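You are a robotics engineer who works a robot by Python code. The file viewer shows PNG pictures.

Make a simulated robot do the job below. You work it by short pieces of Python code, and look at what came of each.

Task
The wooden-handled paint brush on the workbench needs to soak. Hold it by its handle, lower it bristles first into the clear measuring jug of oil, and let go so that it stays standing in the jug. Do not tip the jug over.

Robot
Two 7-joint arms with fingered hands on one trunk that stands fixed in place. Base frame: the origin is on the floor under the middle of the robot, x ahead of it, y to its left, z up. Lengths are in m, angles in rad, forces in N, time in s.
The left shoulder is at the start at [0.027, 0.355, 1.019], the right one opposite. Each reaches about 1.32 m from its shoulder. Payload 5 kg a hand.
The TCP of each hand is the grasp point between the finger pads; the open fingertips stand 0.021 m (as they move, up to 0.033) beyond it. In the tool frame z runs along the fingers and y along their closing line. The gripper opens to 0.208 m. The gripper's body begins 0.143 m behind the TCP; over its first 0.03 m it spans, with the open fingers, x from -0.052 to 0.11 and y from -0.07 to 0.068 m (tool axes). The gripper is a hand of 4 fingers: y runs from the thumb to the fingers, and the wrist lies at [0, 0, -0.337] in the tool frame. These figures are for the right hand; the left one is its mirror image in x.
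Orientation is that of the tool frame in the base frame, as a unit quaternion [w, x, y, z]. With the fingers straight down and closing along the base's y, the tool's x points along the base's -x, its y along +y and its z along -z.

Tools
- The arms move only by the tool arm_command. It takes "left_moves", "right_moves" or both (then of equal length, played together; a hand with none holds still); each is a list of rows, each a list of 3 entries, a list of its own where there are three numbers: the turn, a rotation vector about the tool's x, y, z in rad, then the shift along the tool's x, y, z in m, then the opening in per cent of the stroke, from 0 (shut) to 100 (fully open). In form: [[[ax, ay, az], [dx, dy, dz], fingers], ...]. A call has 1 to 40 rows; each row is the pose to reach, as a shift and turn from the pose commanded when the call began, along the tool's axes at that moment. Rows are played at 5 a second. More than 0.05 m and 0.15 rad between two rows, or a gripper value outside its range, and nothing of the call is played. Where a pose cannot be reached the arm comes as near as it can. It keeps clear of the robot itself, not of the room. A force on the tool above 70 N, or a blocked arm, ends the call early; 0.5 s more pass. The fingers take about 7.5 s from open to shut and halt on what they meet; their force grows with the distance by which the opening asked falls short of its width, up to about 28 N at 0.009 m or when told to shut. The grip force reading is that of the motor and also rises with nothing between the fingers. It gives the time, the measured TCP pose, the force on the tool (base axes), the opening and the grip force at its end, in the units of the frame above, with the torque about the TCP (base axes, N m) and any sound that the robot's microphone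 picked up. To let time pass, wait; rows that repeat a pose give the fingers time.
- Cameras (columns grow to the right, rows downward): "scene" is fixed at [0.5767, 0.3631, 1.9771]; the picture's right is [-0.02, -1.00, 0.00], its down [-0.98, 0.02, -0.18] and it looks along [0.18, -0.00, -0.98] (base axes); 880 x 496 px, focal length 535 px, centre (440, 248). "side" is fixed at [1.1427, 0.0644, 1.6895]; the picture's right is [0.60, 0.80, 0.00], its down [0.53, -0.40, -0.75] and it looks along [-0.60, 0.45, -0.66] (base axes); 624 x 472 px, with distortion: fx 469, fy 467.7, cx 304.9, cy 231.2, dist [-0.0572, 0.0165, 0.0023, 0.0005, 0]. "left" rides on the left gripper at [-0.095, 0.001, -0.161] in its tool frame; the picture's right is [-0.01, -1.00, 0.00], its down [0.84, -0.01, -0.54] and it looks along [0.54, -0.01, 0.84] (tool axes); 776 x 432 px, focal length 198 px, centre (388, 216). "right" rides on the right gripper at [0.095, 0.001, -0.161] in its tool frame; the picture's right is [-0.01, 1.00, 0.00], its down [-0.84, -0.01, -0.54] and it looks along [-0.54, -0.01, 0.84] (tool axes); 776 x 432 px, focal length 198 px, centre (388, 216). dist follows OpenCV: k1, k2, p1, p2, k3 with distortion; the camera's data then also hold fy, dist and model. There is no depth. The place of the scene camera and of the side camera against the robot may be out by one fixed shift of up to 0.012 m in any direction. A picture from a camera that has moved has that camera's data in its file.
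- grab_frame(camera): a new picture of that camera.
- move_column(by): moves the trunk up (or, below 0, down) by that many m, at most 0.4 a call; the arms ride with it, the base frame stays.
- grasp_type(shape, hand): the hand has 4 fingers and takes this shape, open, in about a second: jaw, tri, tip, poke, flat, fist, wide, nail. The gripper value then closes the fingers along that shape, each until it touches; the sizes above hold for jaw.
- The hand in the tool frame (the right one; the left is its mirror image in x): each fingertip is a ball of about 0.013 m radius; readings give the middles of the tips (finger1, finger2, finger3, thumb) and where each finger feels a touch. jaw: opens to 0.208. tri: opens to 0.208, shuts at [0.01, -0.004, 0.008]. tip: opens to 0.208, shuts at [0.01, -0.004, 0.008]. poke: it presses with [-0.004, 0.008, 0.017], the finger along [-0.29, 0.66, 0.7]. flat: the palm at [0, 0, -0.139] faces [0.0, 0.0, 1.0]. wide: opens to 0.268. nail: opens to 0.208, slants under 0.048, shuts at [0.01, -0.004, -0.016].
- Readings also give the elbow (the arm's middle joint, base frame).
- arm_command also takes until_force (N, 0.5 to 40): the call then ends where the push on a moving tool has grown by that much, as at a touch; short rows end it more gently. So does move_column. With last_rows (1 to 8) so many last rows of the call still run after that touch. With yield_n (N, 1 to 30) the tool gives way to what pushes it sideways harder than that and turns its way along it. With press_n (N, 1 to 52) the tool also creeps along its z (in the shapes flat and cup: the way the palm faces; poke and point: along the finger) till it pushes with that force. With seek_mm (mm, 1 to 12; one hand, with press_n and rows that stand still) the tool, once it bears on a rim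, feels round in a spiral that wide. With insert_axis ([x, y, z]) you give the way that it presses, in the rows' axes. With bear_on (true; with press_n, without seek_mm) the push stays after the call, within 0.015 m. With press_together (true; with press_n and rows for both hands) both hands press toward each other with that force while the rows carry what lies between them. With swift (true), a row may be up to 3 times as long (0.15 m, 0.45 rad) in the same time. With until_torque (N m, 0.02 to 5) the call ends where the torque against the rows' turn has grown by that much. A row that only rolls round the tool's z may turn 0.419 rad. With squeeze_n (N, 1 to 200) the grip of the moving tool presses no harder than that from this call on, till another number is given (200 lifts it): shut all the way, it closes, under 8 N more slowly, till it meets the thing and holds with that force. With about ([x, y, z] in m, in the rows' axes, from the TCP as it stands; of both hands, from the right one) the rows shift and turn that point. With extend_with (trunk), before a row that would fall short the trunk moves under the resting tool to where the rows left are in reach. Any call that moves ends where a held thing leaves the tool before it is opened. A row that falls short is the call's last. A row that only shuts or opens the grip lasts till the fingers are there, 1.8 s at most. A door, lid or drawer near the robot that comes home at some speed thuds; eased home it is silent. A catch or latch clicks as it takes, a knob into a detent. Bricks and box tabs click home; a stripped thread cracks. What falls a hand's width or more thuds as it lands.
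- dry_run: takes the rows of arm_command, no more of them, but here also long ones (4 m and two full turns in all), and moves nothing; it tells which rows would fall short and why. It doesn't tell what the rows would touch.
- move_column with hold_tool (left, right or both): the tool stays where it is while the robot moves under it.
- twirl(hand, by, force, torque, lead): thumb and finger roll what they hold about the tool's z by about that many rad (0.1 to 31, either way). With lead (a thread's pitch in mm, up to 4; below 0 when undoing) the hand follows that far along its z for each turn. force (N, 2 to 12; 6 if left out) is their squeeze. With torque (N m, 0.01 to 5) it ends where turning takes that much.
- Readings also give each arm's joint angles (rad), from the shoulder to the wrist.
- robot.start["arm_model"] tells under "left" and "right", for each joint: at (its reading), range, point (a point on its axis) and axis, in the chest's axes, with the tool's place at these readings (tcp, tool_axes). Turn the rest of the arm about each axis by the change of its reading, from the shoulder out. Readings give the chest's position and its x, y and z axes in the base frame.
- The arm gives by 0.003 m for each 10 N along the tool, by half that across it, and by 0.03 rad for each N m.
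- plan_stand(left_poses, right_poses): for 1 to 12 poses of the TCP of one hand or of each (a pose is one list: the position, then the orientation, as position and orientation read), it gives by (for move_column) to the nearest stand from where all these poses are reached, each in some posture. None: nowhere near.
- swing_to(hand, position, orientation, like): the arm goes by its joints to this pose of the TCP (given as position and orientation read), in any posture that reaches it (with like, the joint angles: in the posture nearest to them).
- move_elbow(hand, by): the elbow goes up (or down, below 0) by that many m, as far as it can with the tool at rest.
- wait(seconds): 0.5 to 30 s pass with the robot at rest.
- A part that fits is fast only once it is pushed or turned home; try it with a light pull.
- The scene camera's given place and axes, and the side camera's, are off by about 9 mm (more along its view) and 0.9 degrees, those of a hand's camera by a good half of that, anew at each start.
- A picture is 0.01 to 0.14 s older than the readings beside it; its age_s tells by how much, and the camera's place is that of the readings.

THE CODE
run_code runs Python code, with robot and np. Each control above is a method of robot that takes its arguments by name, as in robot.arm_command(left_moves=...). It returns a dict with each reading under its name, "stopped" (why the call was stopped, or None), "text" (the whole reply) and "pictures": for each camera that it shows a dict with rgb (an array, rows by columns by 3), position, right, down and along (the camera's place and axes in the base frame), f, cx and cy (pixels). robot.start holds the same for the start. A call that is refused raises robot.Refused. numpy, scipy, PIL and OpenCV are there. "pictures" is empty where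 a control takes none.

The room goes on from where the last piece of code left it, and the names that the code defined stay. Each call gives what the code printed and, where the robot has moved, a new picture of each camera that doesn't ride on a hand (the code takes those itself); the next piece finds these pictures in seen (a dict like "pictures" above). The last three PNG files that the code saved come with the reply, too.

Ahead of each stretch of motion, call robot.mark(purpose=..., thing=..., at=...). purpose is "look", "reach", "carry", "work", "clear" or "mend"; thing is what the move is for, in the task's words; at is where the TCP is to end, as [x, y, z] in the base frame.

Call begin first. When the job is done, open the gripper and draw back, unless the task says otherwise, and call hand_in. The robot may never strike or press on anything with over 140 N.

Request:
begin()

```text
The code runs in /workdir/runs/start0.
time: 0.0
left_position: [0.3029, 0.4833, 1.2729]
left_orientation: [0.0, -0.301, 0.954, -0.001]
left_force: [-0.3, 0.6, -0.1]
left_torque: [-0.03, -0.03, 0.02]
left_opening: 0.2078
left_grip_force: 0.0
left_shape: jaw
left_fingertips: [[-0.0292, 0.1167, 0.0074], [0.0284, 0.1169, 0.0084], [0.0291, -0.117, 0.0079], [-0.0293, -0.117, 0.0087]]
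left_joint angles: [0.318, 2.351, 0.532, 1.81, -0.506, 1.998, -0.356]
left_elbow: [-0.0502, 0.7068, 1.384]
right_position: [0.4492, 0.1302, 1.2694]
right_orientation: [0.0, -0.302, 0.953, 0.0]
right_force: [0.4, -0.6, 0.7]
right_torque: [-0.01, 0.02, -0.01]
right_opening: 0.208
right_grip_force: 0.0
right_shape: jaw
right_fingertips: [[0.0291, 0.1161, 0.0088], [-0.0298, 0.1157, 0.0086], [-0.0291, -0.1169, 0.009], [0.0291, -0.1171, 0.0076]]
right_joint angles: [2.388, -0.075, -1.312, 1.117, -0.873, 2.011, 2.421]
right_elbow: [0.3747, -0.2811, 1.3856]
trunk travel left (down, up): [-0.398, 0.223]
chest position: [0.0067, 0.0005, 1.0195]
chest axes: [[0.9996, 0.0, -0.027], [0.0, 1.0, 0.0], [0.027, 0.0, 0.9996]]
at 0 s; pictures: scene, side
```

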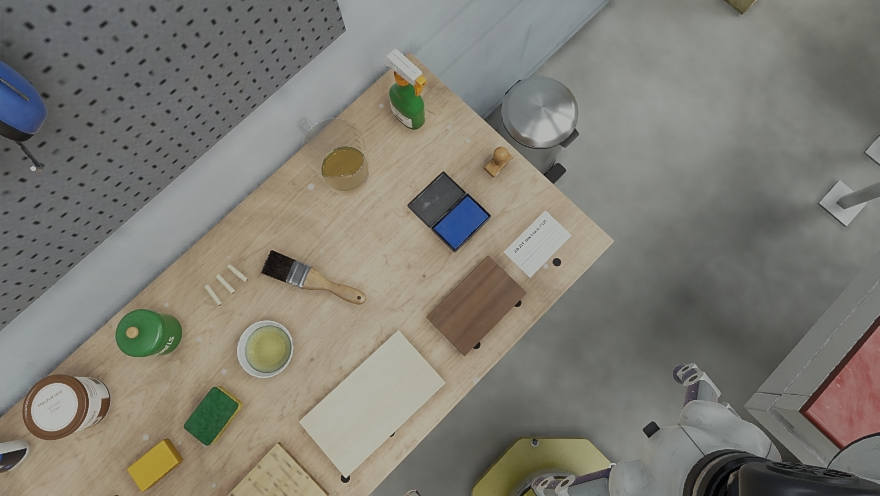

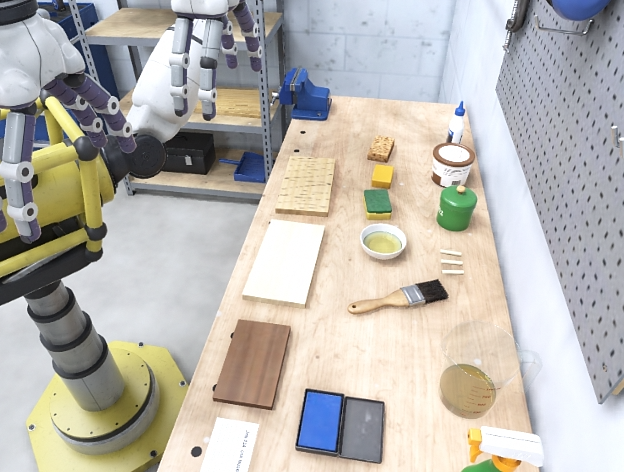

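```python
from PIL import Image
import json
print(robot.start.keys())
print(robot.start['text'])
print(json.dumps(robot.start['arm_model'],default=str))
for c in ['scene','side','left','right']:
    r=robot.grab_frame(camera=c)
    p=r['pictures'][c]
    print(c,{k:v for k,v in p.items() if k!='rgb'})
    globals()['P_'+c]=p
    Image.fromarray(p['rgb']).save(f'{c}0.png')
def crop(p,box,s,name):
    im=Image.fromarray(p['rgb']).crop(box)
    im=im.resize((im.width*s,im.height*s),Image.BICUBIC); im.save(name)
crop(P_scene,(240,100,400,320),5,'a.png')
crop(P_side,(330,260,560,440),5,'b.png')
```

```text
dict_keys(['stopped', 'text', 'time', 'left_position', 'left_orientation', 'left_force', 'left_torque', 'left_opening', 'left_grip_force', 'left_shape', 'left_fingertips', 'left_joint angles', 'left_elbow', 'right_position', 'right_orientation', 'right_force', 'right_torque', 'right_opening', 'right_grip_force', 'right_shape', 'right_fingertips', 'right_joint angles', 'right_elbow', 'trunk travel left (down, up)', 'chest position', 'chest axes', 'pictures', 'arm_model'])
time: 0.0
left_position: [0.3029, 0.4833, 1.2729]
left_orientation: [0.0, -0.301, 0.954, -0.001]
left_force: [-0.3, 0.6, -0.1]
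left_torque: [-0.03, -0.03, 0.02]
left_opening: 0.2078
left_grip_force: 0.0
left_shape: jaw
left_fingertips: [[-0.0292, 0.1167, 0.0074], [0.0284, 0.1169, 0.0084], [0.0291, -0.117, 0.0079], [-0.0293, -0.117, 0.0087]]
left_joint angles: [0.318, 2.351, 0.532, 1.81, -0.506, 1.998, -0.356]
left_elbow: [-0.0502, 0.7068, 1.384]
right_position: [0.4492, 0.1302, 1.2694]
right_orientation: [0.0, -0.302, 0.953, 0.0]
right_force: [0.4, -0.6, 0.7]
right_torque: [-0.01, 0.02, -0.01]
right_opening: 0.208
right_grip_force: 0.0
right_shape: jaw
right_fingertips: [[0.0291, 0.1161, 0.0088], [-0.0298, 0.1157, 0.0086], [-0.0291, -0.1169, 0.009], [0.0291, -0.1171, 0.0076]]
right_joint angles: [2.388, -0.075, -1.312, 1.117, -0.873, 2.011, 2.421]
right_elbow: [0.3747, -0.2811, 1.3856]
trunk travel left (down, up): [-0.398, 0.223]
chest position: [0.0067, 0.0005, 1.0195]
chest axes: [[0.9996, 0.0, -0.027], [0.0, 1.0, 0.0], [0.027, 0.0, 0.9996]]
{"left": {"at": [0.318, 2.35113, 0.53163, 1.81043, -0.50667, 1.99927, -0.35657], "range": [[-1.15192, 2.96706], [-0.40143, 2.56563], [-2.56563, 2.56563], [0.03491, 2.51327], [-2.86234, 2.86234], [-2.00713, 2.00713], [-3.00197, 3.00197]], "point": [[0.02, 0.2686, 0.0], [0.02, 0.3553, 0.0], [-0.0136, 0.464, 0.1022], [-0.0658, 0.7042, 0.3633], [0.0436, 0.6492, 0.4584], [0.2797, 0.4844, 0.5977], [0.2812, 0.4844, 0.5428]], "axis": [[0.0, -1.0, 0.0], [0.9499, 0.0, 0.3126], [0.2199, -0.7107, -0.6683], [0.6731, 0.6064, -0.4234], [-0.7381, 0.5151, -0.4357], [0.5661, 0.8242, 0.0153], [-0.0271, 0.0001, 0.9996]], "slides": [false, false, false, false, false, false, false], "tcp": [0.2888, 0.4844, 0.2607], "tool_axes": [[-0.8181, -0.5746, -0.0222], [-0.5744, 0.8184, -0.0156], [0.0271, -0.0001, -0.9996]]}, "right": {"at": [2.38831, -0.07557, -1.31266, 1.11753, -0.87354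, 2.00975, 2.42095], "range": [[-1.15192, 2.96706], [-0.40143, 2.56563], [-2.56563, 2.56563], [0.03491, 2.51327], [-2.86234, 2.86234], [-2.00713, 2.00713], [-3.00197, 3.00197]], "point": [[0.02, -0.2686, 0.0], [0.02, -0.3553, 0.0], [0.1243, -0.3438, 0.1112], [0.3588, -0.281, 0.3752], [0.3985, -0.1587, 0.4619], [0.4261, 0.1291, 0.5986], [0.4276, 0.1291, 0.5436]], "axis": [[0.0, -1.0, 0.0], [0.7294, 0.0, -0.684], [0.6821, 0.0755, 0.7274], [-0.6921, -0.2545, 0.6754], [0.0864, 0.8999, 0.4275], [-0.9938, 0.1082, -0.0268], [0.027, 0.0001, -0.9996]], "slides": [false, false, false, false, false, false, false], "tcp": [0.4352, 0.1292, 0.2616], "tool_axes": [[-0.8181, -0.5747, -0.0221], [-0.5745, 0.8184, -0.0155], [0.027, 0.0001, -0.9996]]}}
scene {'position': array([0.5767, 0.3631, 1.9771]), 'right': array([-0.0154, -0.9999,  0.    ]), 'down': array([-0.9826,  0.0151, -0.185 ]), 'along': array([ 0.1849, -0.0028, -0.9827]), 'f': 534.8, 'cx': 440.0, 'cy': 248.0, 'age_s': 0.049}
side {'position': array([1.1427, 0.0644, 1.6895]), 'right': array([0.6003, 0.7997, 0.    ]), 'down': array([ 0.5277, -0.3961, -0.7514]), 'along': array([-0.601 ,  0.4511, -0.6598]), 'f': 469.0, 'cx': 304.9, 'cy': 231.2, 'fy': 467.7, 'dist': array([-0.0572,  0.0165,  0.0023,  0.0005,  0.    ]), 'model': 'radial', 'age_s': 0.033}
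left {'position': array([0.3801, 0.5409, 1.4325]), 'right': array([ 5.864e-01, -8.101e-01,  8.000e-04]), 'down': array([-0.682 , -0.4932,  0.54  ]), 'along': array([-0.4371, -0.3172, -0.8416]), 'f': 198.1, 'cx': 388.0, 'cy': 216.0, 'age_s': 0.016}
right {'position': array([0.3703, 0.0768, 1.4313]), 'right': array([-5.625e-01,  8.269e-01,  4.000e-04]), 'down': array([0.6971, 0.4739, 0.5379]), 'along': array([ 0.4446,  0.3029, -0.843 ]), 'f': 198.1, 'cx': 388.0, 'cy': 216.0, 'age_s': 0.045}
at 0 s; pictures: right0.png, a.png, b.png
```

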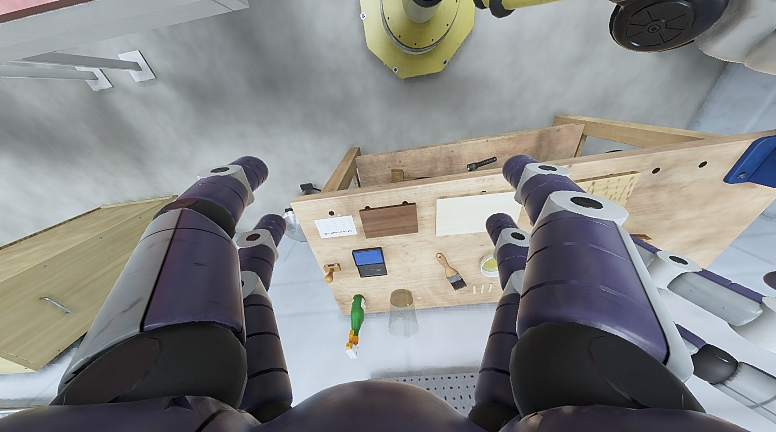

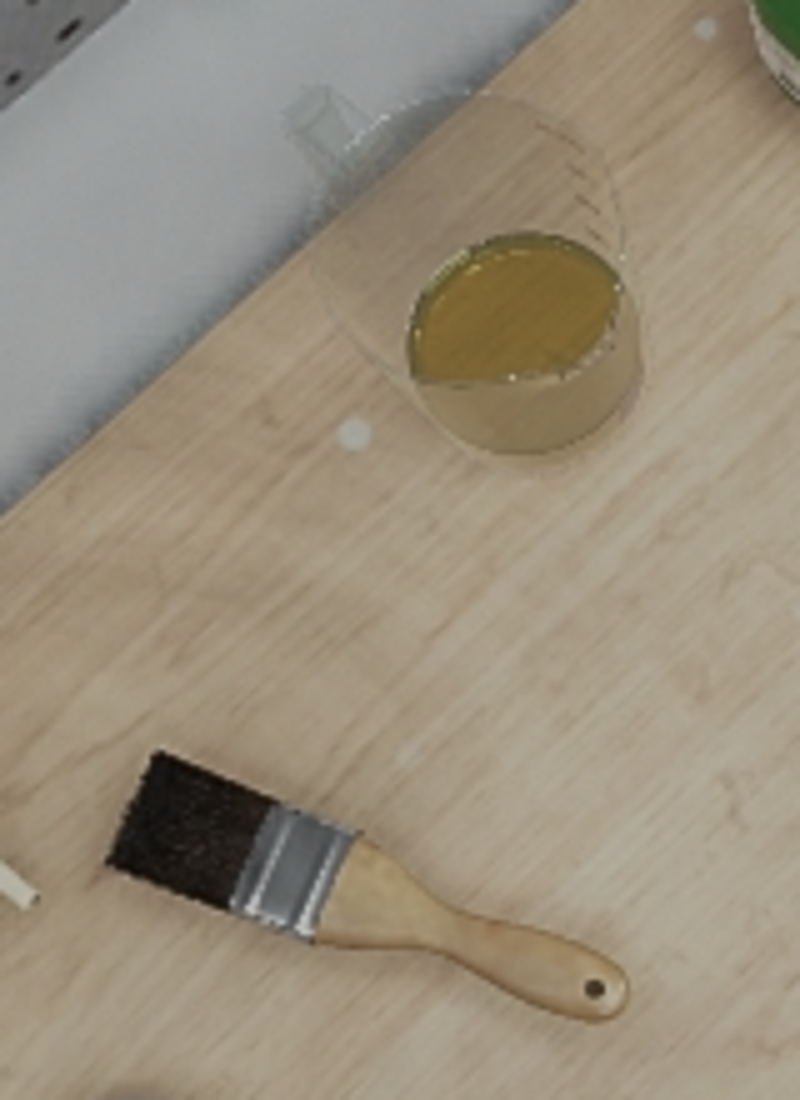

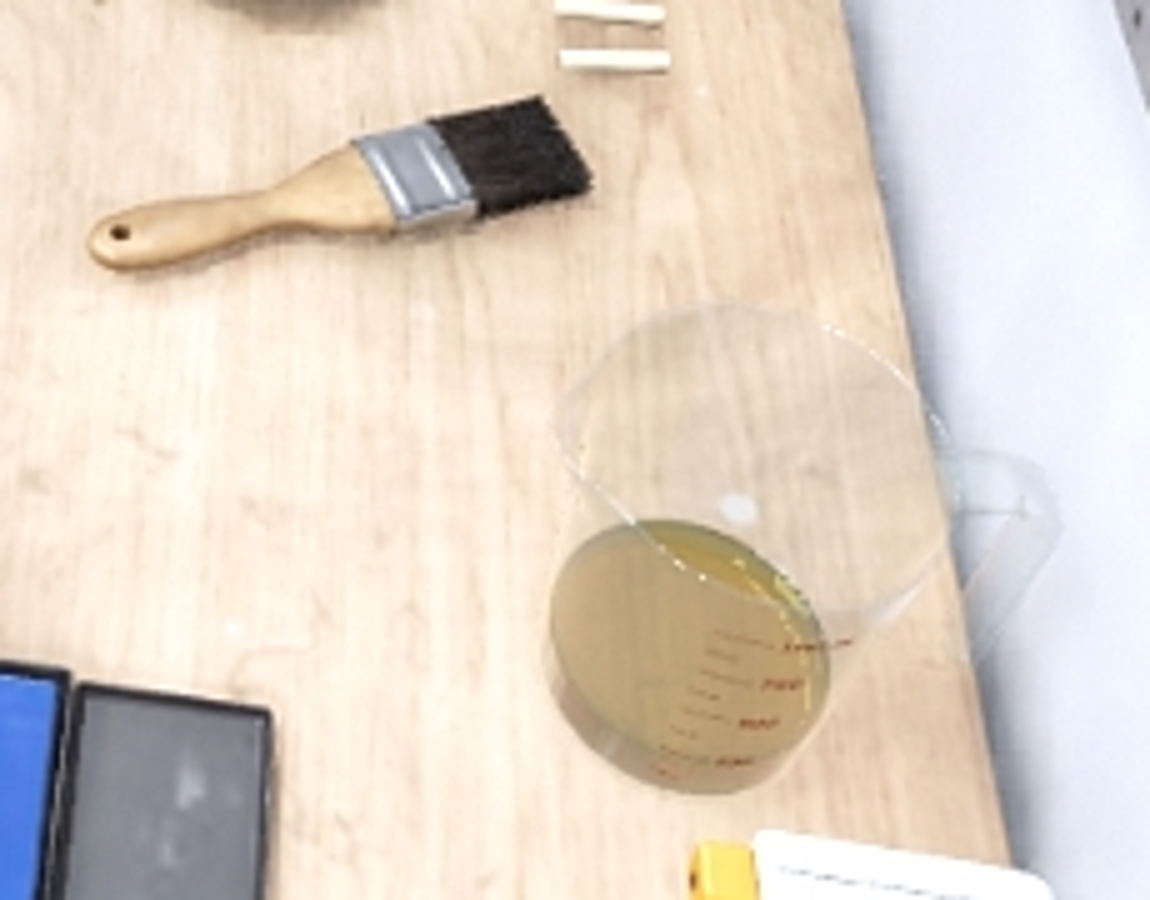

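```python
import cv2
from scipy.spatial.transform import Rotation as Rot
def ray(p,u,v):
    K=np.array([[p['f'],0,p['cx']],[0,p.get('fy',p['f']),p['cy']],[0,0,1.]])
    if 'dist' in p:
        x,y=cv2.undistortPoints(np.array([[[u,v]]],float),K,np.array(p['dist']))[0,0]
    else: x,y=(u-p['cx'])/p['f'],(v-p['cy'])/p['f']
    d=x*p['right']+y*p['down']+p['along']
    return np.array(p['position']),d/np.linalg.norm(d)
def proj(p,X):
    X=np.atleast_2d(X)-p['position']
    c=np.stack([X@p['right'],X@p['down'],X@p['along']],1)
    K=np.array([[p['f'],0,p['cx']],[0,p.get('fy',p['f']),p['cy']],[0,0,1.]])
    return cv2.projectPoints(c,np.zeros(3),np.zeros(3),K,np.array(p.get('dist',np.zeros(5)),float))[0][:,0]
def tri(obs):
    A=np.zeros((3,3));b=np.zeros(3);rs=[]
    for p,u,v in obs:
        o,d=ray(p,u,v);M=np.eye(3)-np.outer(d,d);A+=M;b+=M@o;rs.append((o,M))
    X=np.linalg.solve(A,b)
    return X,[np.linalg.norm(M@(X-o)) for o,M in rs]
def onz(p,u,v,z):
    o,d=ray(p,u,v);return o+d*(z-o[2])/d[2]
np.set_printoptions(precision=4,suppress=True)
sa=lambda x,y:(P_scene,240+(x+.5)/5-.5,100+(y+.5)/5-.5)
sb=lambda x,y:(P_side,330+(x+.5)/5-.5,260+(y+.5)/5-.5)
F={'hole':(sa(594,989),sb(120,233)),'br_c1':(sa(160,750),sb(592,180)),'br_c2':(sa(108,862),sb(541,96)),
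'fer1':(sa(360,832),sb(398,220)),'fer2':(sa(313,941),sb(354,140)),'fer3':(sa(278,802),sb(476,202)),'fer4':(sa(231,908),sb(429,122)),'spot':(sa(353,434),sb(738,509)),'spot2':(sa(405,755),sb(425,310))}
for k,o in F.items(): print(k,*tri(o))
crop(P_left,(250,130,560,380),4,'a.png')
crop(P_right,(290,180,520,370),5,'b.png')
Image.fromarray(P_left['rgb']).save('c.png')
```

```text
hole [0.6839 0.5308 0.9059] [np.float64(0.006757735677544855), np.float64(0.006757735677544974)]
br_c1 [0.7864 0.7107 0.9082] [np.float64(0.009988975302819768), np.float64(0.009988975302819794)]
br_c2 [0.7403 0.7292 0.9105] [np.float64(0.01014294136511907), np.float64(0.010142941365118893)]
fer1 [0.7506 0.6279 0.9073] [np.float64(0.009077068895722329), np.float64(0.009077068895722481)]
fer2 [0.7066 0.6456 0.9075] [np.float64(0.009253709254163174), np.float64(0.009253709254163276)]
fer3 [0.7638 0.6619 0.9073] [np.float64(0.009535732776919537), np.float64(0.009535732776919716)]
fer4 [0.7203 0.6786 0.9094] [np.float64(0.009355751791323438), np.float64(0.009355751791323483)]
spot [0.9258 0.6409 0.8877] [np.float64(0.009892865981777098), np.float64(0.009892865981777547)]
spot2 [0.7845 0.6134 0.8914] [np.float64(0.008265526347349375), np.float64(0.008265526347349648)]
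at 0 s; pictures: a.png, b.png, c.png
```

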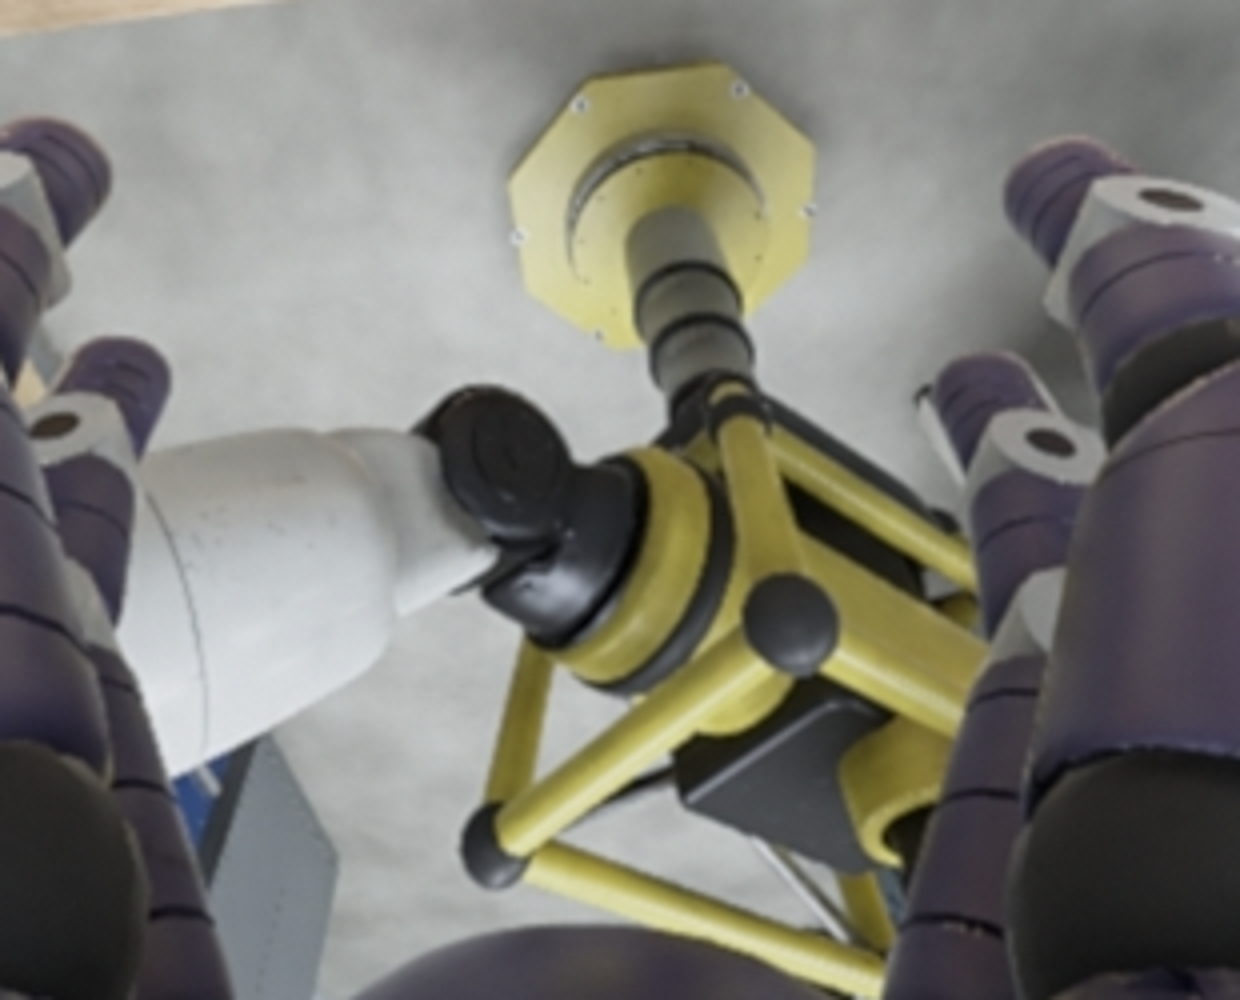

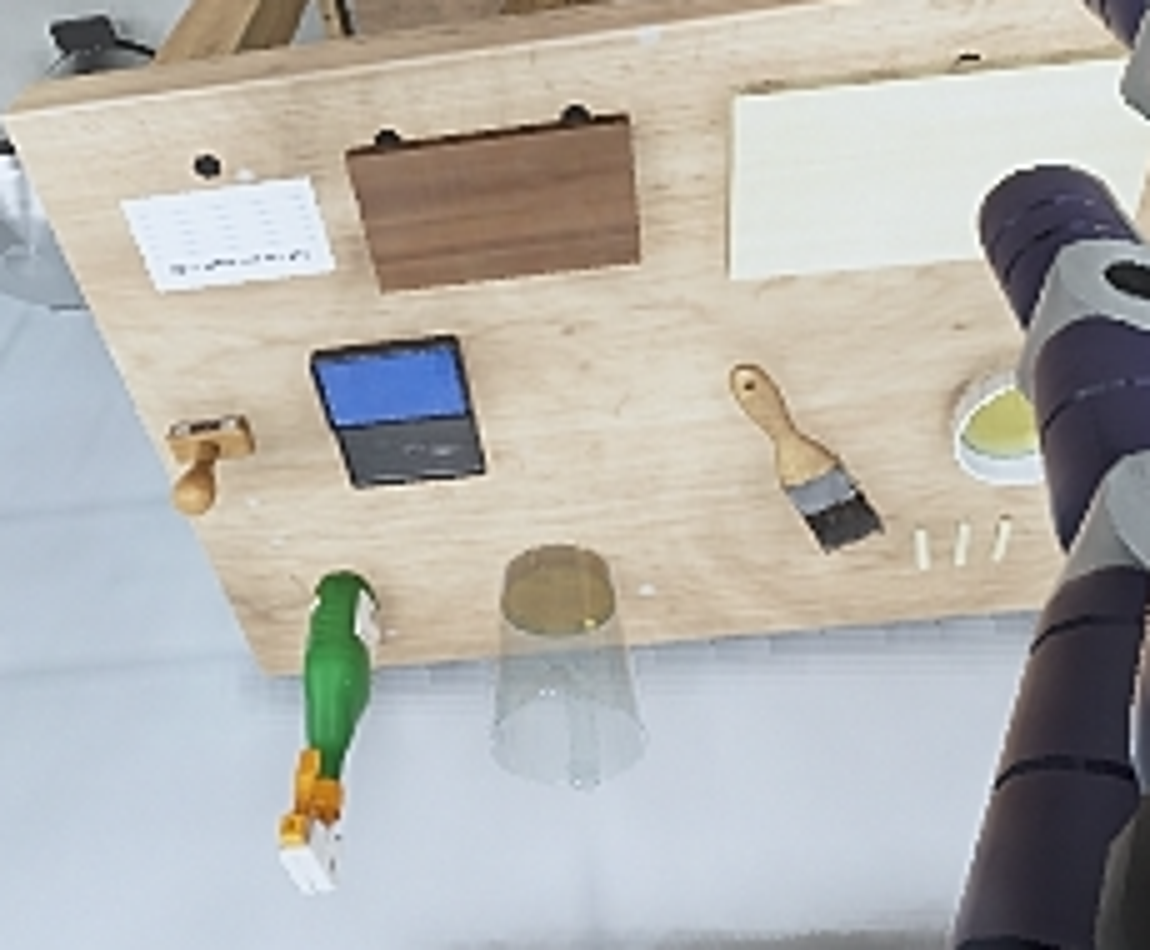

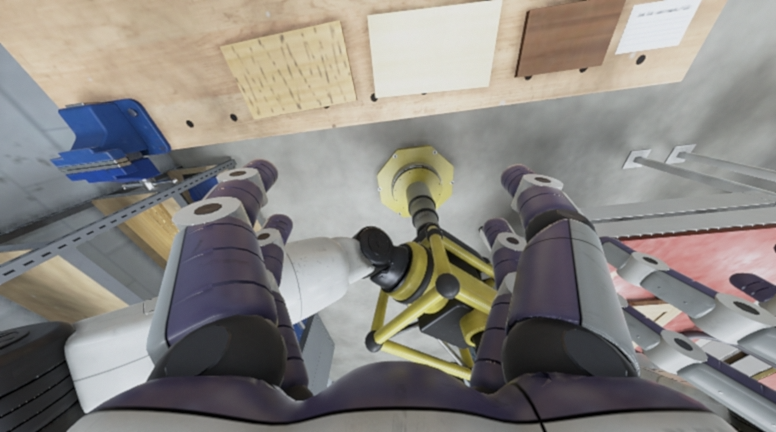

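```python
crop(P_scene,(280,160,630,496),4,'a.png')
crop(P_side,(170,190,410,472),4,'b.png')
crop(P_left,(350,0,740,120),4,'c.png')
```

```text
at 0 s; pictures: a.png, b.png, c.png
```

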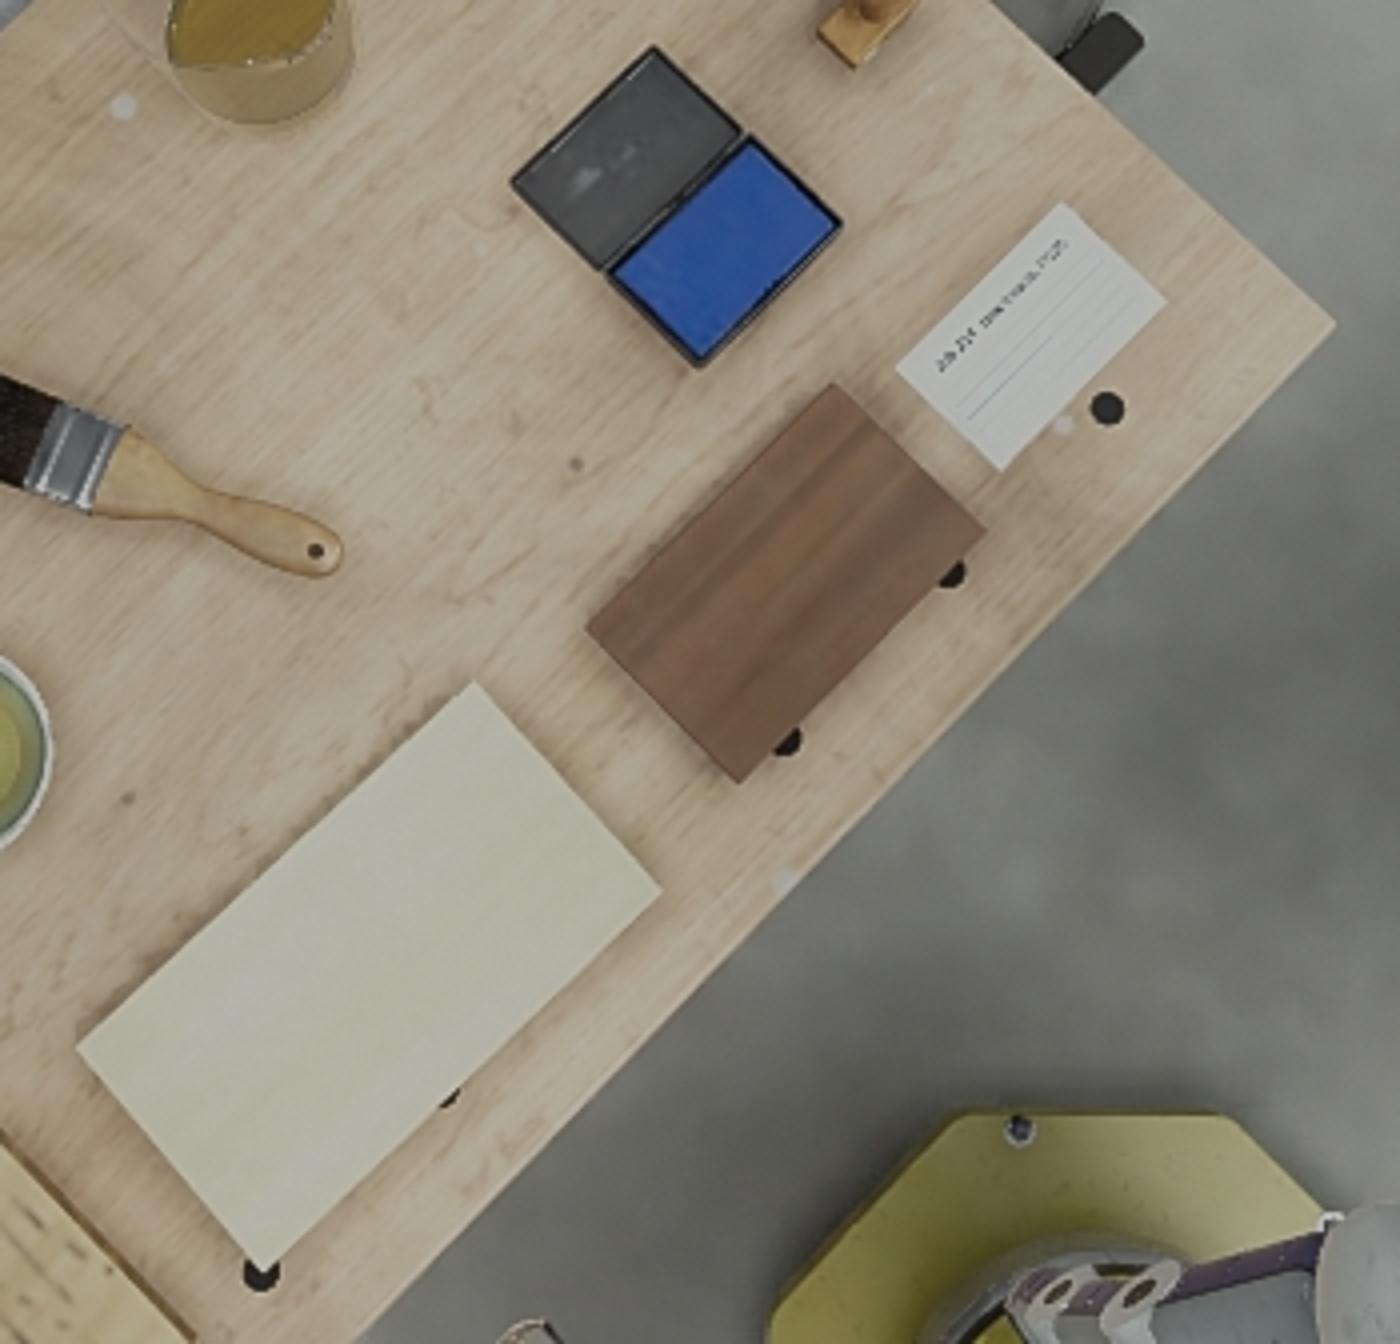

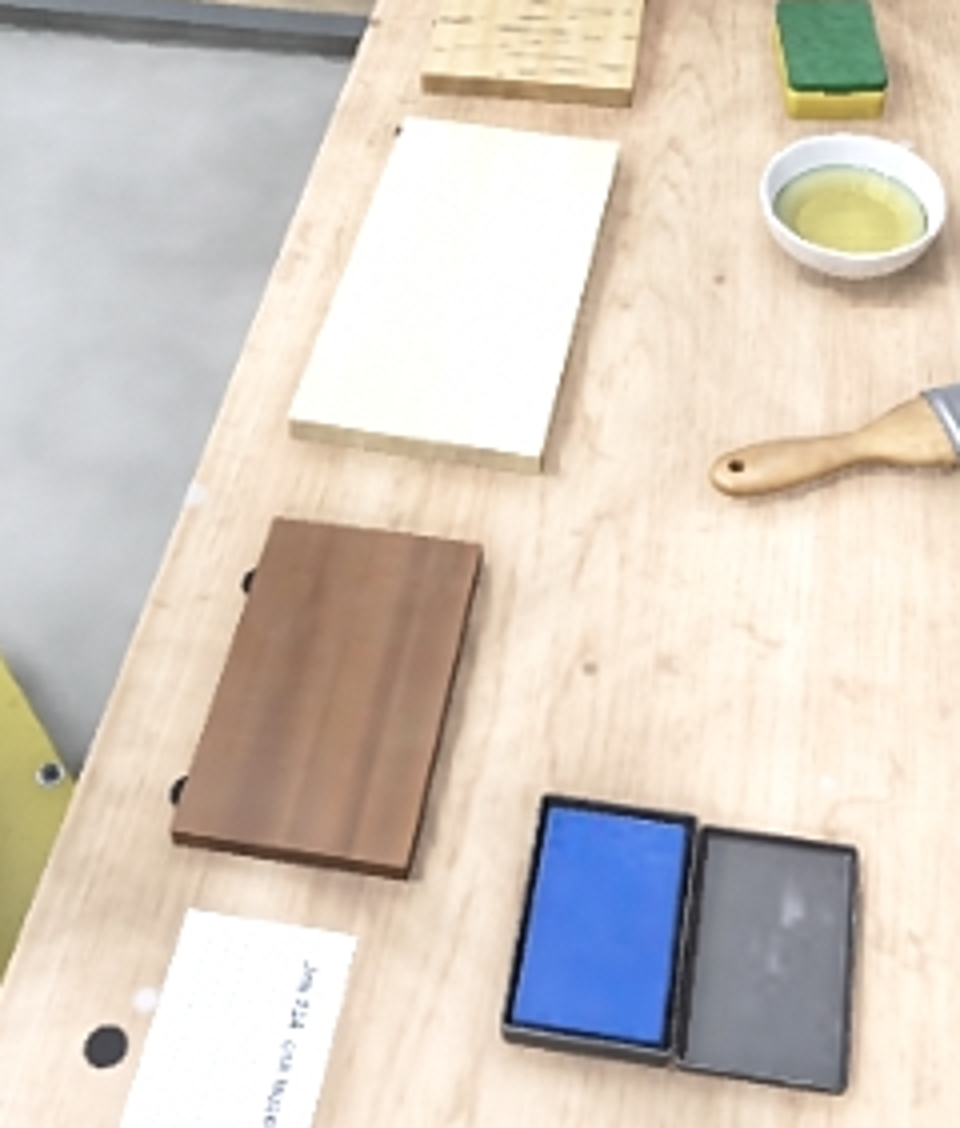

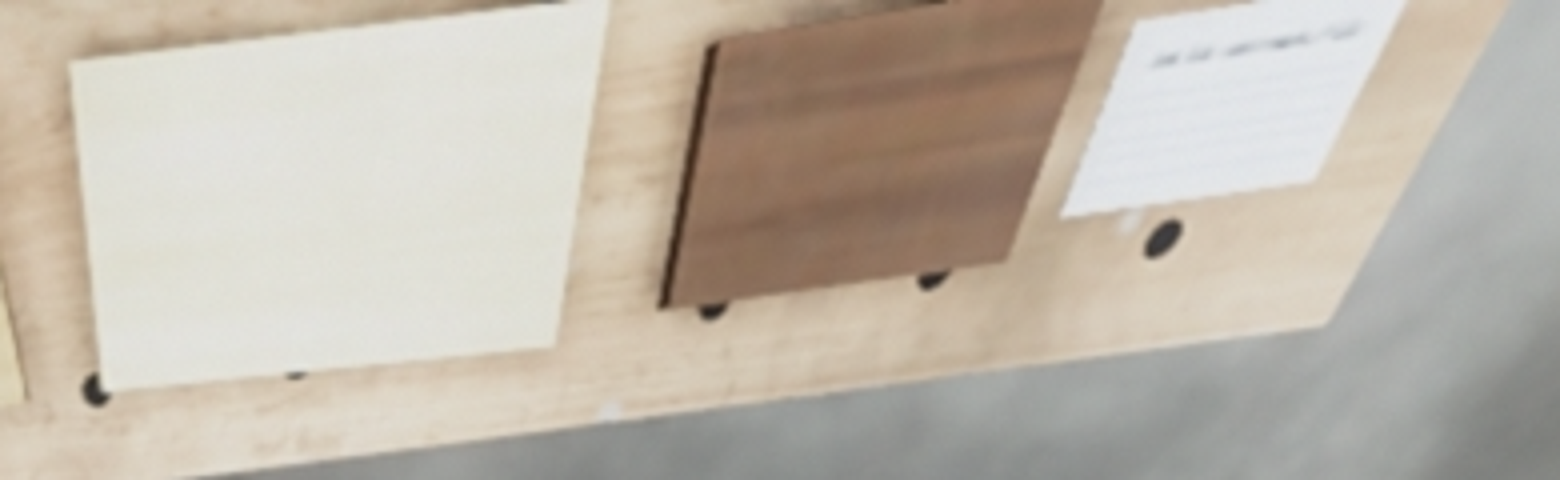

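```python
from scipy.optimize import least_squares
def mk(c,x0,y0,s): return lambda x,y:(c,x0+x/s,y0+y/s)
sa=mk('scene',240,100,5);sb=mk('side',330,260,5);rb=mk('right',290,180,5);la=mk('left',250,130,4)
s4=mk('scene',280,160,4);d4=mk('side',170,190,4);l4=mk('left',350,0,4)
OBS={'hole':[sa(594,989),sb(120,233),rb(748,385)],'br_c1':[sa(160,750),sb(592,180),rb(828,553)],'br_c2':[sa(108,862),sb(541,96),rb(884,531)],
'fer1':[sa(360,832),sb(398,220),rb(784,490)],'fer2':[sa(313,941),sb(354,140),rb(839,466)],'fer3':[sa(278,802),sb(476,202)],'fer4':[sa(231,908),sb(429,122)],
'T_spot':[sa(353,434),sb(738,509),rb(646,590)],'T_spot2':[sa(405,755),sb(425,310)],
'T_dog':[s4(1107,408),d4(105,1046),l4(1163,238),rb(207,166)],
'T_spot3':[s4(1063,424),d4(146,999),l4(1130,222),rb(245,176)],
'T_card1':[s4(1001,471),d4(189,909),l4(1061,217),rb(310,178)],
'T_card2':[s4(896,369),d4(358,936),l4(1136,21),rb(335,270)],
'T_card3':[s4(1167,301),l4(1313,181),rb(121,201)],
'T_card4':[s4(1063,203),rb(159,293)],
'T_corner':[s4(1336,324),l4(1326,324),rb(5,117)],
'T_knot':[s4(576,464),d4(590,668),rb(569,329)],
'T_knot2':[s4(127,798),d4(719,279),rb(961,326)],
'W1':[s4(475,680),d4(541,457),rb(731,280)],
'W2':[s4(662,890),d4(290,420),l4(555,345),rb(735,97)],
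'W3':[s4(264,1273),d4(405,118),l4(103,390)],
'W4':[s4(76,1047),d4(619,143),l4(71,62)],
'B1':[s4(586,627),d4(482,544),l4(719,43),rb(640,263)],
'B2':[s4(738,784),d4(275,519),l4(670,306),rb(629,121)],
'B3':[s4(986,530),d4(172,832),l4(1007,260),rb(347,156)],
'B4':[s4(833,382),d4(408,866),rb(383,294)],
}
CAM={'scene':P_scene,'side':P_side,'left':P_left,'right':P_right}
# mount key for each view
MOUNT={'scene':'scene','side':'side','left':'left','right':'right'}
def adj(p,x):
    q=dict(p);R=np.stack([p['right'],p['down'],p['along']],1)
    U,_,Vt=np.linalg.svd(R);R=U@Vt
    R2=R@Rot.from_rotvec(x[3:6]).as_matrix()
    q['position']=p['position']+R@x[:3];q['right'],q['down'],q['along']=R2.T
    return q
def BA(verbose=True):
    global CA,PT,MX,ZT
    ms=['scene','side','left','right'];names=list(OBS)
    X0=np.array([tri([(CAM[c],u,v) for c,u,v in OBS[n]])[0] for n in names])
    def unpack(x):
        mx={m:x[6*i:6*i+6] for i,m in enumerate(ms)};sh=x[24:27]
        ca={c:adj(CAM[c],mx[MOUNT[c]]) for c in CAM}
        for c in ca:
            if MOUNT[c] in('scene','side'): ca[c]['position']=ca[c]['position']+sh
        return mx,sh,ca,x[27],x[28:].reshape(-1,3)
    def res(x):
        mx,sh,ca,zt,X=unpack(x);r=[]
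        for n,Xi in zip(names,X):
            for c,u,v in OBS[n]: r+=list((proj(ca[c],Xi)[0]-[u,v])/0.5)
            if n.startswith('T_'): r.append((Xi[2]-zt)/0.0005)
        for m in ms:
            k=1 if m in('scene','side') else .55
            r+=list(mx[m][:3]/(k*np.array([.005,.005,.008])))+list(mx[m][3:]/(k*.009))
        r+=list(sh/.005)
        return np.array(r)
    s=least_squares(res,np.r_[np.zeros(27),.89,X0.ravel()],loss='soft_l1',f_scale=2)
    MX,sh,CA,ZT,X=unpack(s.x);PT=dict(zip(names,X))
    cov=np.linalg.inv(s.jac.T@s.jac)
    if verbose:
        print('cost',s.cost,'zt',ZT,np.sqrt(cov[27,27]),'sh',sh,MX,np.sqrt(np.diag(cov)[28:31]))
        for n in names: print(n,PT[n],[round(float(np.linalg.norm(proj(CA[c],PT[n])[0]-[u,v])),1) for c,u,v in OBS[n]])
BA()
```

```text
cost 24.563560866329404 zt 0.8798592828643002 0.005536731612217226 sh [-0.0001 -0.0041 -0.0039] {'scene': array([ 0.0009, -0.0013, -0.0073,  0.0091, -0.0047,  0.0152]), 'side': array([-0.003 ,  0.0067,  0.0106, -0.0046,  0.0046,  0.0115]), 'left': array([-0.0011,  0.0019, -0.0038, -0.0016,  0.0044, -0.002 ]), 'right': array([-0.0002,  0.0007,  0.0049,  0.0021, -0.0005, -0.0041])} [0.0038 0.0034 0.0057]
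hole [0.6932 0.5279 0.8932] [0.2, 0.1, 0.4]
br_c1 [0.7978 0.7084 0.8949] [0.1, 0.1, 0.4]
br_c2 [0.7515 0.7284 0.895 ] [0.2, 0.2, 0.1]
fer1 [0.7611 0.625  0.8948] [0.3, 0.2, 0.2]
fer2 [0.7169 0.6438 0.8934] [0.4, 0.3, 0.2]
fer3 [0.7747 0.6592 0.894 ] [0.2, 0.2]
fer4 [0.731  0.6772 0.8947] [0.2, 0.2]
T_spot [0.937  0.6337 0.8799] [0.2, 0.1, 0.5]
T_spot2 [0.7951 0.6095 0.8799] [0.2, 0.2]
T_dog [0.7565 0.1171 0.8796] [0.3, 0.3, 0.5, 0.2]
T_spot3 [0.7487 0.1406 0.8796] [0.3, 0.3, 0.4, 0.1]
T_card1 [0.7257 0.1752 0.8802] [0.2, 0.4, 0.4, 0.3]
T_card2 [0.7815 0.2275 0.8801] [0.6, 0.5, 0.2, 0.3]
T_card3 [0.8132 0.0816 0.8799] [0.3, 0.3, 0.1]
T_card4 [0.8683 0.1334 0.8799] [0.3, 0.7]
T_corner [ 0.7969 -0.0049  0.8797] [0.5, 0.3, 0.4]
T_knot [0.7357 0.3946 0.8798] [0.2, 0.1, 0.4]
T_knot2 [0.5723 0.6249 0.8798] [0.4, 0.4, 0.3]
W1 [0.626  0.4481 0.8962] [0.3, 0.2, 0.1]
W2 [0.5206 0.357  0.8944] [0.0, 0.2, 0.2, 0.2]
W3 [0.3487 0.5527 0.8941] [0.1, 0.5, 0.4]
W4 [0.4546 0.6437 0.8965] [0.3, 0.3, 0.0]
B1 [0.6499 0.3914 0.891 ] [0.5, 0.4, 0.6, 0.6]
B2 [0.5712 0.3171 0.8906] [0.3, 0.3, 0.4, 0.2]
B3 [0.6937 0.186  0.8907] [0.2, 0.1, 0.2, 0.6]
B4 [0.7729 0.261  0.8926] [0.2, 0.1, 0.1]
at 0 s; pictures: none, as the robot has not moved
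```

```python
def Z(o,z): return onz(CA[o[0]],o[1],o[2],z)
def T(*os): return tri([(CA[c],u,v) for c,u,v in os])
def fitcirc(obs,x0):
    f=lambda x:[np.linalg.norm(Z(o,x[2])[:2]-x[:2])-x[3] for o in obs]
    s=least_squares(f,x0);return s.x,np.array(s.fun)
rim=[sa(340,162),sa(385,116),sa(465,92),sa(540,108),sa(605,170),sa(625,250),sa(312,250),sa(335,315),
 sb(730,303),sb(830,330),sb(880,362),sb(935,420),sb(958,500),sb(640,327),sb(585,380),sb(780,607),
 rb(492,745),rb(646,735),rb(570,786),rb(520,775),rb(625,768)]
print('rim',*fitcirc(rim,[.95,.56,1.03,.06]))
oil=[sa(408,345),sa(440,272),sa(530,231),sa(600,258),sb(551,610),sb(650,519),sb(740,540),sb(829,660),sb(580,547),rb(502,595),rb(614,595),rb(560,635)]
print('oil',*fitcirc(oil,[.95,.56,.92,.05]))
bot=[sa(530,454),sa(470,440),sa(600,425),sb(700,793),sb(640,778),sb(760,785),rb(555,545),rb(525,553),rb(590,552)]
print('bot',*fitcirc(bot,[.95,.56,.885,.045]))
print('spout',T(sa(590,360),sb(565,460)))
tip=(PT['br_c1']+PT['br_c2'])/2;ax=tip-PT['hole'];ax[2]=0;ax/=np.linalg.norm(ax);pr=np.cross([0,0,1],ax)
print(ax,np.degrees(np.arctan2(ax[1],ax[0])))
for q in [(629,995),(615,965),(590,1021),(570,938),(545,1010),(520,923),(500,985),(480,915),(465,962),(450,905),(435,949),(410,875),(385,948),(360,832),(313,941),(160,750),(108,862)]:
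    X=Z(sa(*q),.889)-PT['hole'];print(q,round(X@ax,4),round(X@pr,4))
print('bench back edge',Z(sa(0,520),ZT),Z(sa(578,0),ZT),Z(sb(845,0),ZT),Z(sb(1005,850),ZT))
print('bowl',T(('scene',265,349),('side',383,241)))
print('spray top',T(('scene',404,66),('side',510,437),rb(310,870)))
print('pegboard corner',T(('scene',346,30),('side',598,403)))
Image.fromarray(P_scene['rgb']).resize((1760,992),Image.BICUBIC).save('a.png')
Image.fromarray(P_side['rgb']).resize((1248,944),Image.BICUBIC).save('b.png')
```

```text
rim [0.9657 0.5552 1.0255 0.0588] [-0.      0.0009  0.0001 -0.0008 -0.0012  0.0009  0.0007 -0.0006  0.0003
 -0.0004 -0.0006  0.0006  0.0006 -0.0009  0.0022  0.0003 -0.001  -0.0002
  0.0027 -0.0012 -0.0023]
oil [0.9664 0.5557 0.9054 0.0493] [ 0.0002 -0.0004  0.0008 -0.0006 -0.0007  0.0013  0.0018  0.0006  0.0002
  0.0009 -0.0024 -0.0016]
bot [0.9698 0.5584 0.8785 0.0442] [-0.0003  0.0007 -0.0003 -0.0007  0.0005  0.0001  0.0001  0.0005 -0.0005]
spout (array([0.9216, 0.5118, 1.0072]), [np.float64(0.00031675019182956956), np.float64(0.00031675019182952696)])
[0.3933 0.9194 0.    ] 66.84079265760224
(629, 995) -0.0131 -0.003
(615, 965) -0.0029 -0.0122
(590, 1021) -0.0024 0.0126
(570, 938) 0.0187 -0.0157
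(545, 1010) 0.0165 0.0152
(520, 923) 0.0403 -0.0139
(500, 985) 0.0377 0.0125
(480, 915) 0.0569 -0.0109
(465, 962) 0.0549 0.0091
(450, 905) 0.0701 -0.0102
(435, 949) 0.0685 0.0087
(410, 875) 0.0905 -0.0156
(385, 948) 0.0878 0.0159
(360, 832) 0.1171 -0.0244
(313, 941) 0.1166 0.0241
(160, 750) 0.209 -0.0256
(108, 862) 0.2092 0.0251
bench back edge [0.9032 0.7848 0.8799] [1.135  0.5376 0.8799] [0.7932 0.9062 0.8799] [1.0815 0.5945 0.8799]
bowl (array([0.5951, 0.7098, 0.9091]), [np.float64(0.0014549164619266873), np.float64(0.0014549164619266533)])
spray top (array([1.0859, 0.4146, 1.1025]), [np.float64(0.0007532098509833016), np.float64(0.0013105915415800072), np.float64(0.0010118366268818896)])
pegboard corner (array([1.1326, 0.5113, 1.1441]), [np.float64(1.2852088930355022e-05), np.float64(1.2852088930511797e-05)])
at 0 s; pictures: a.png, b.png
```

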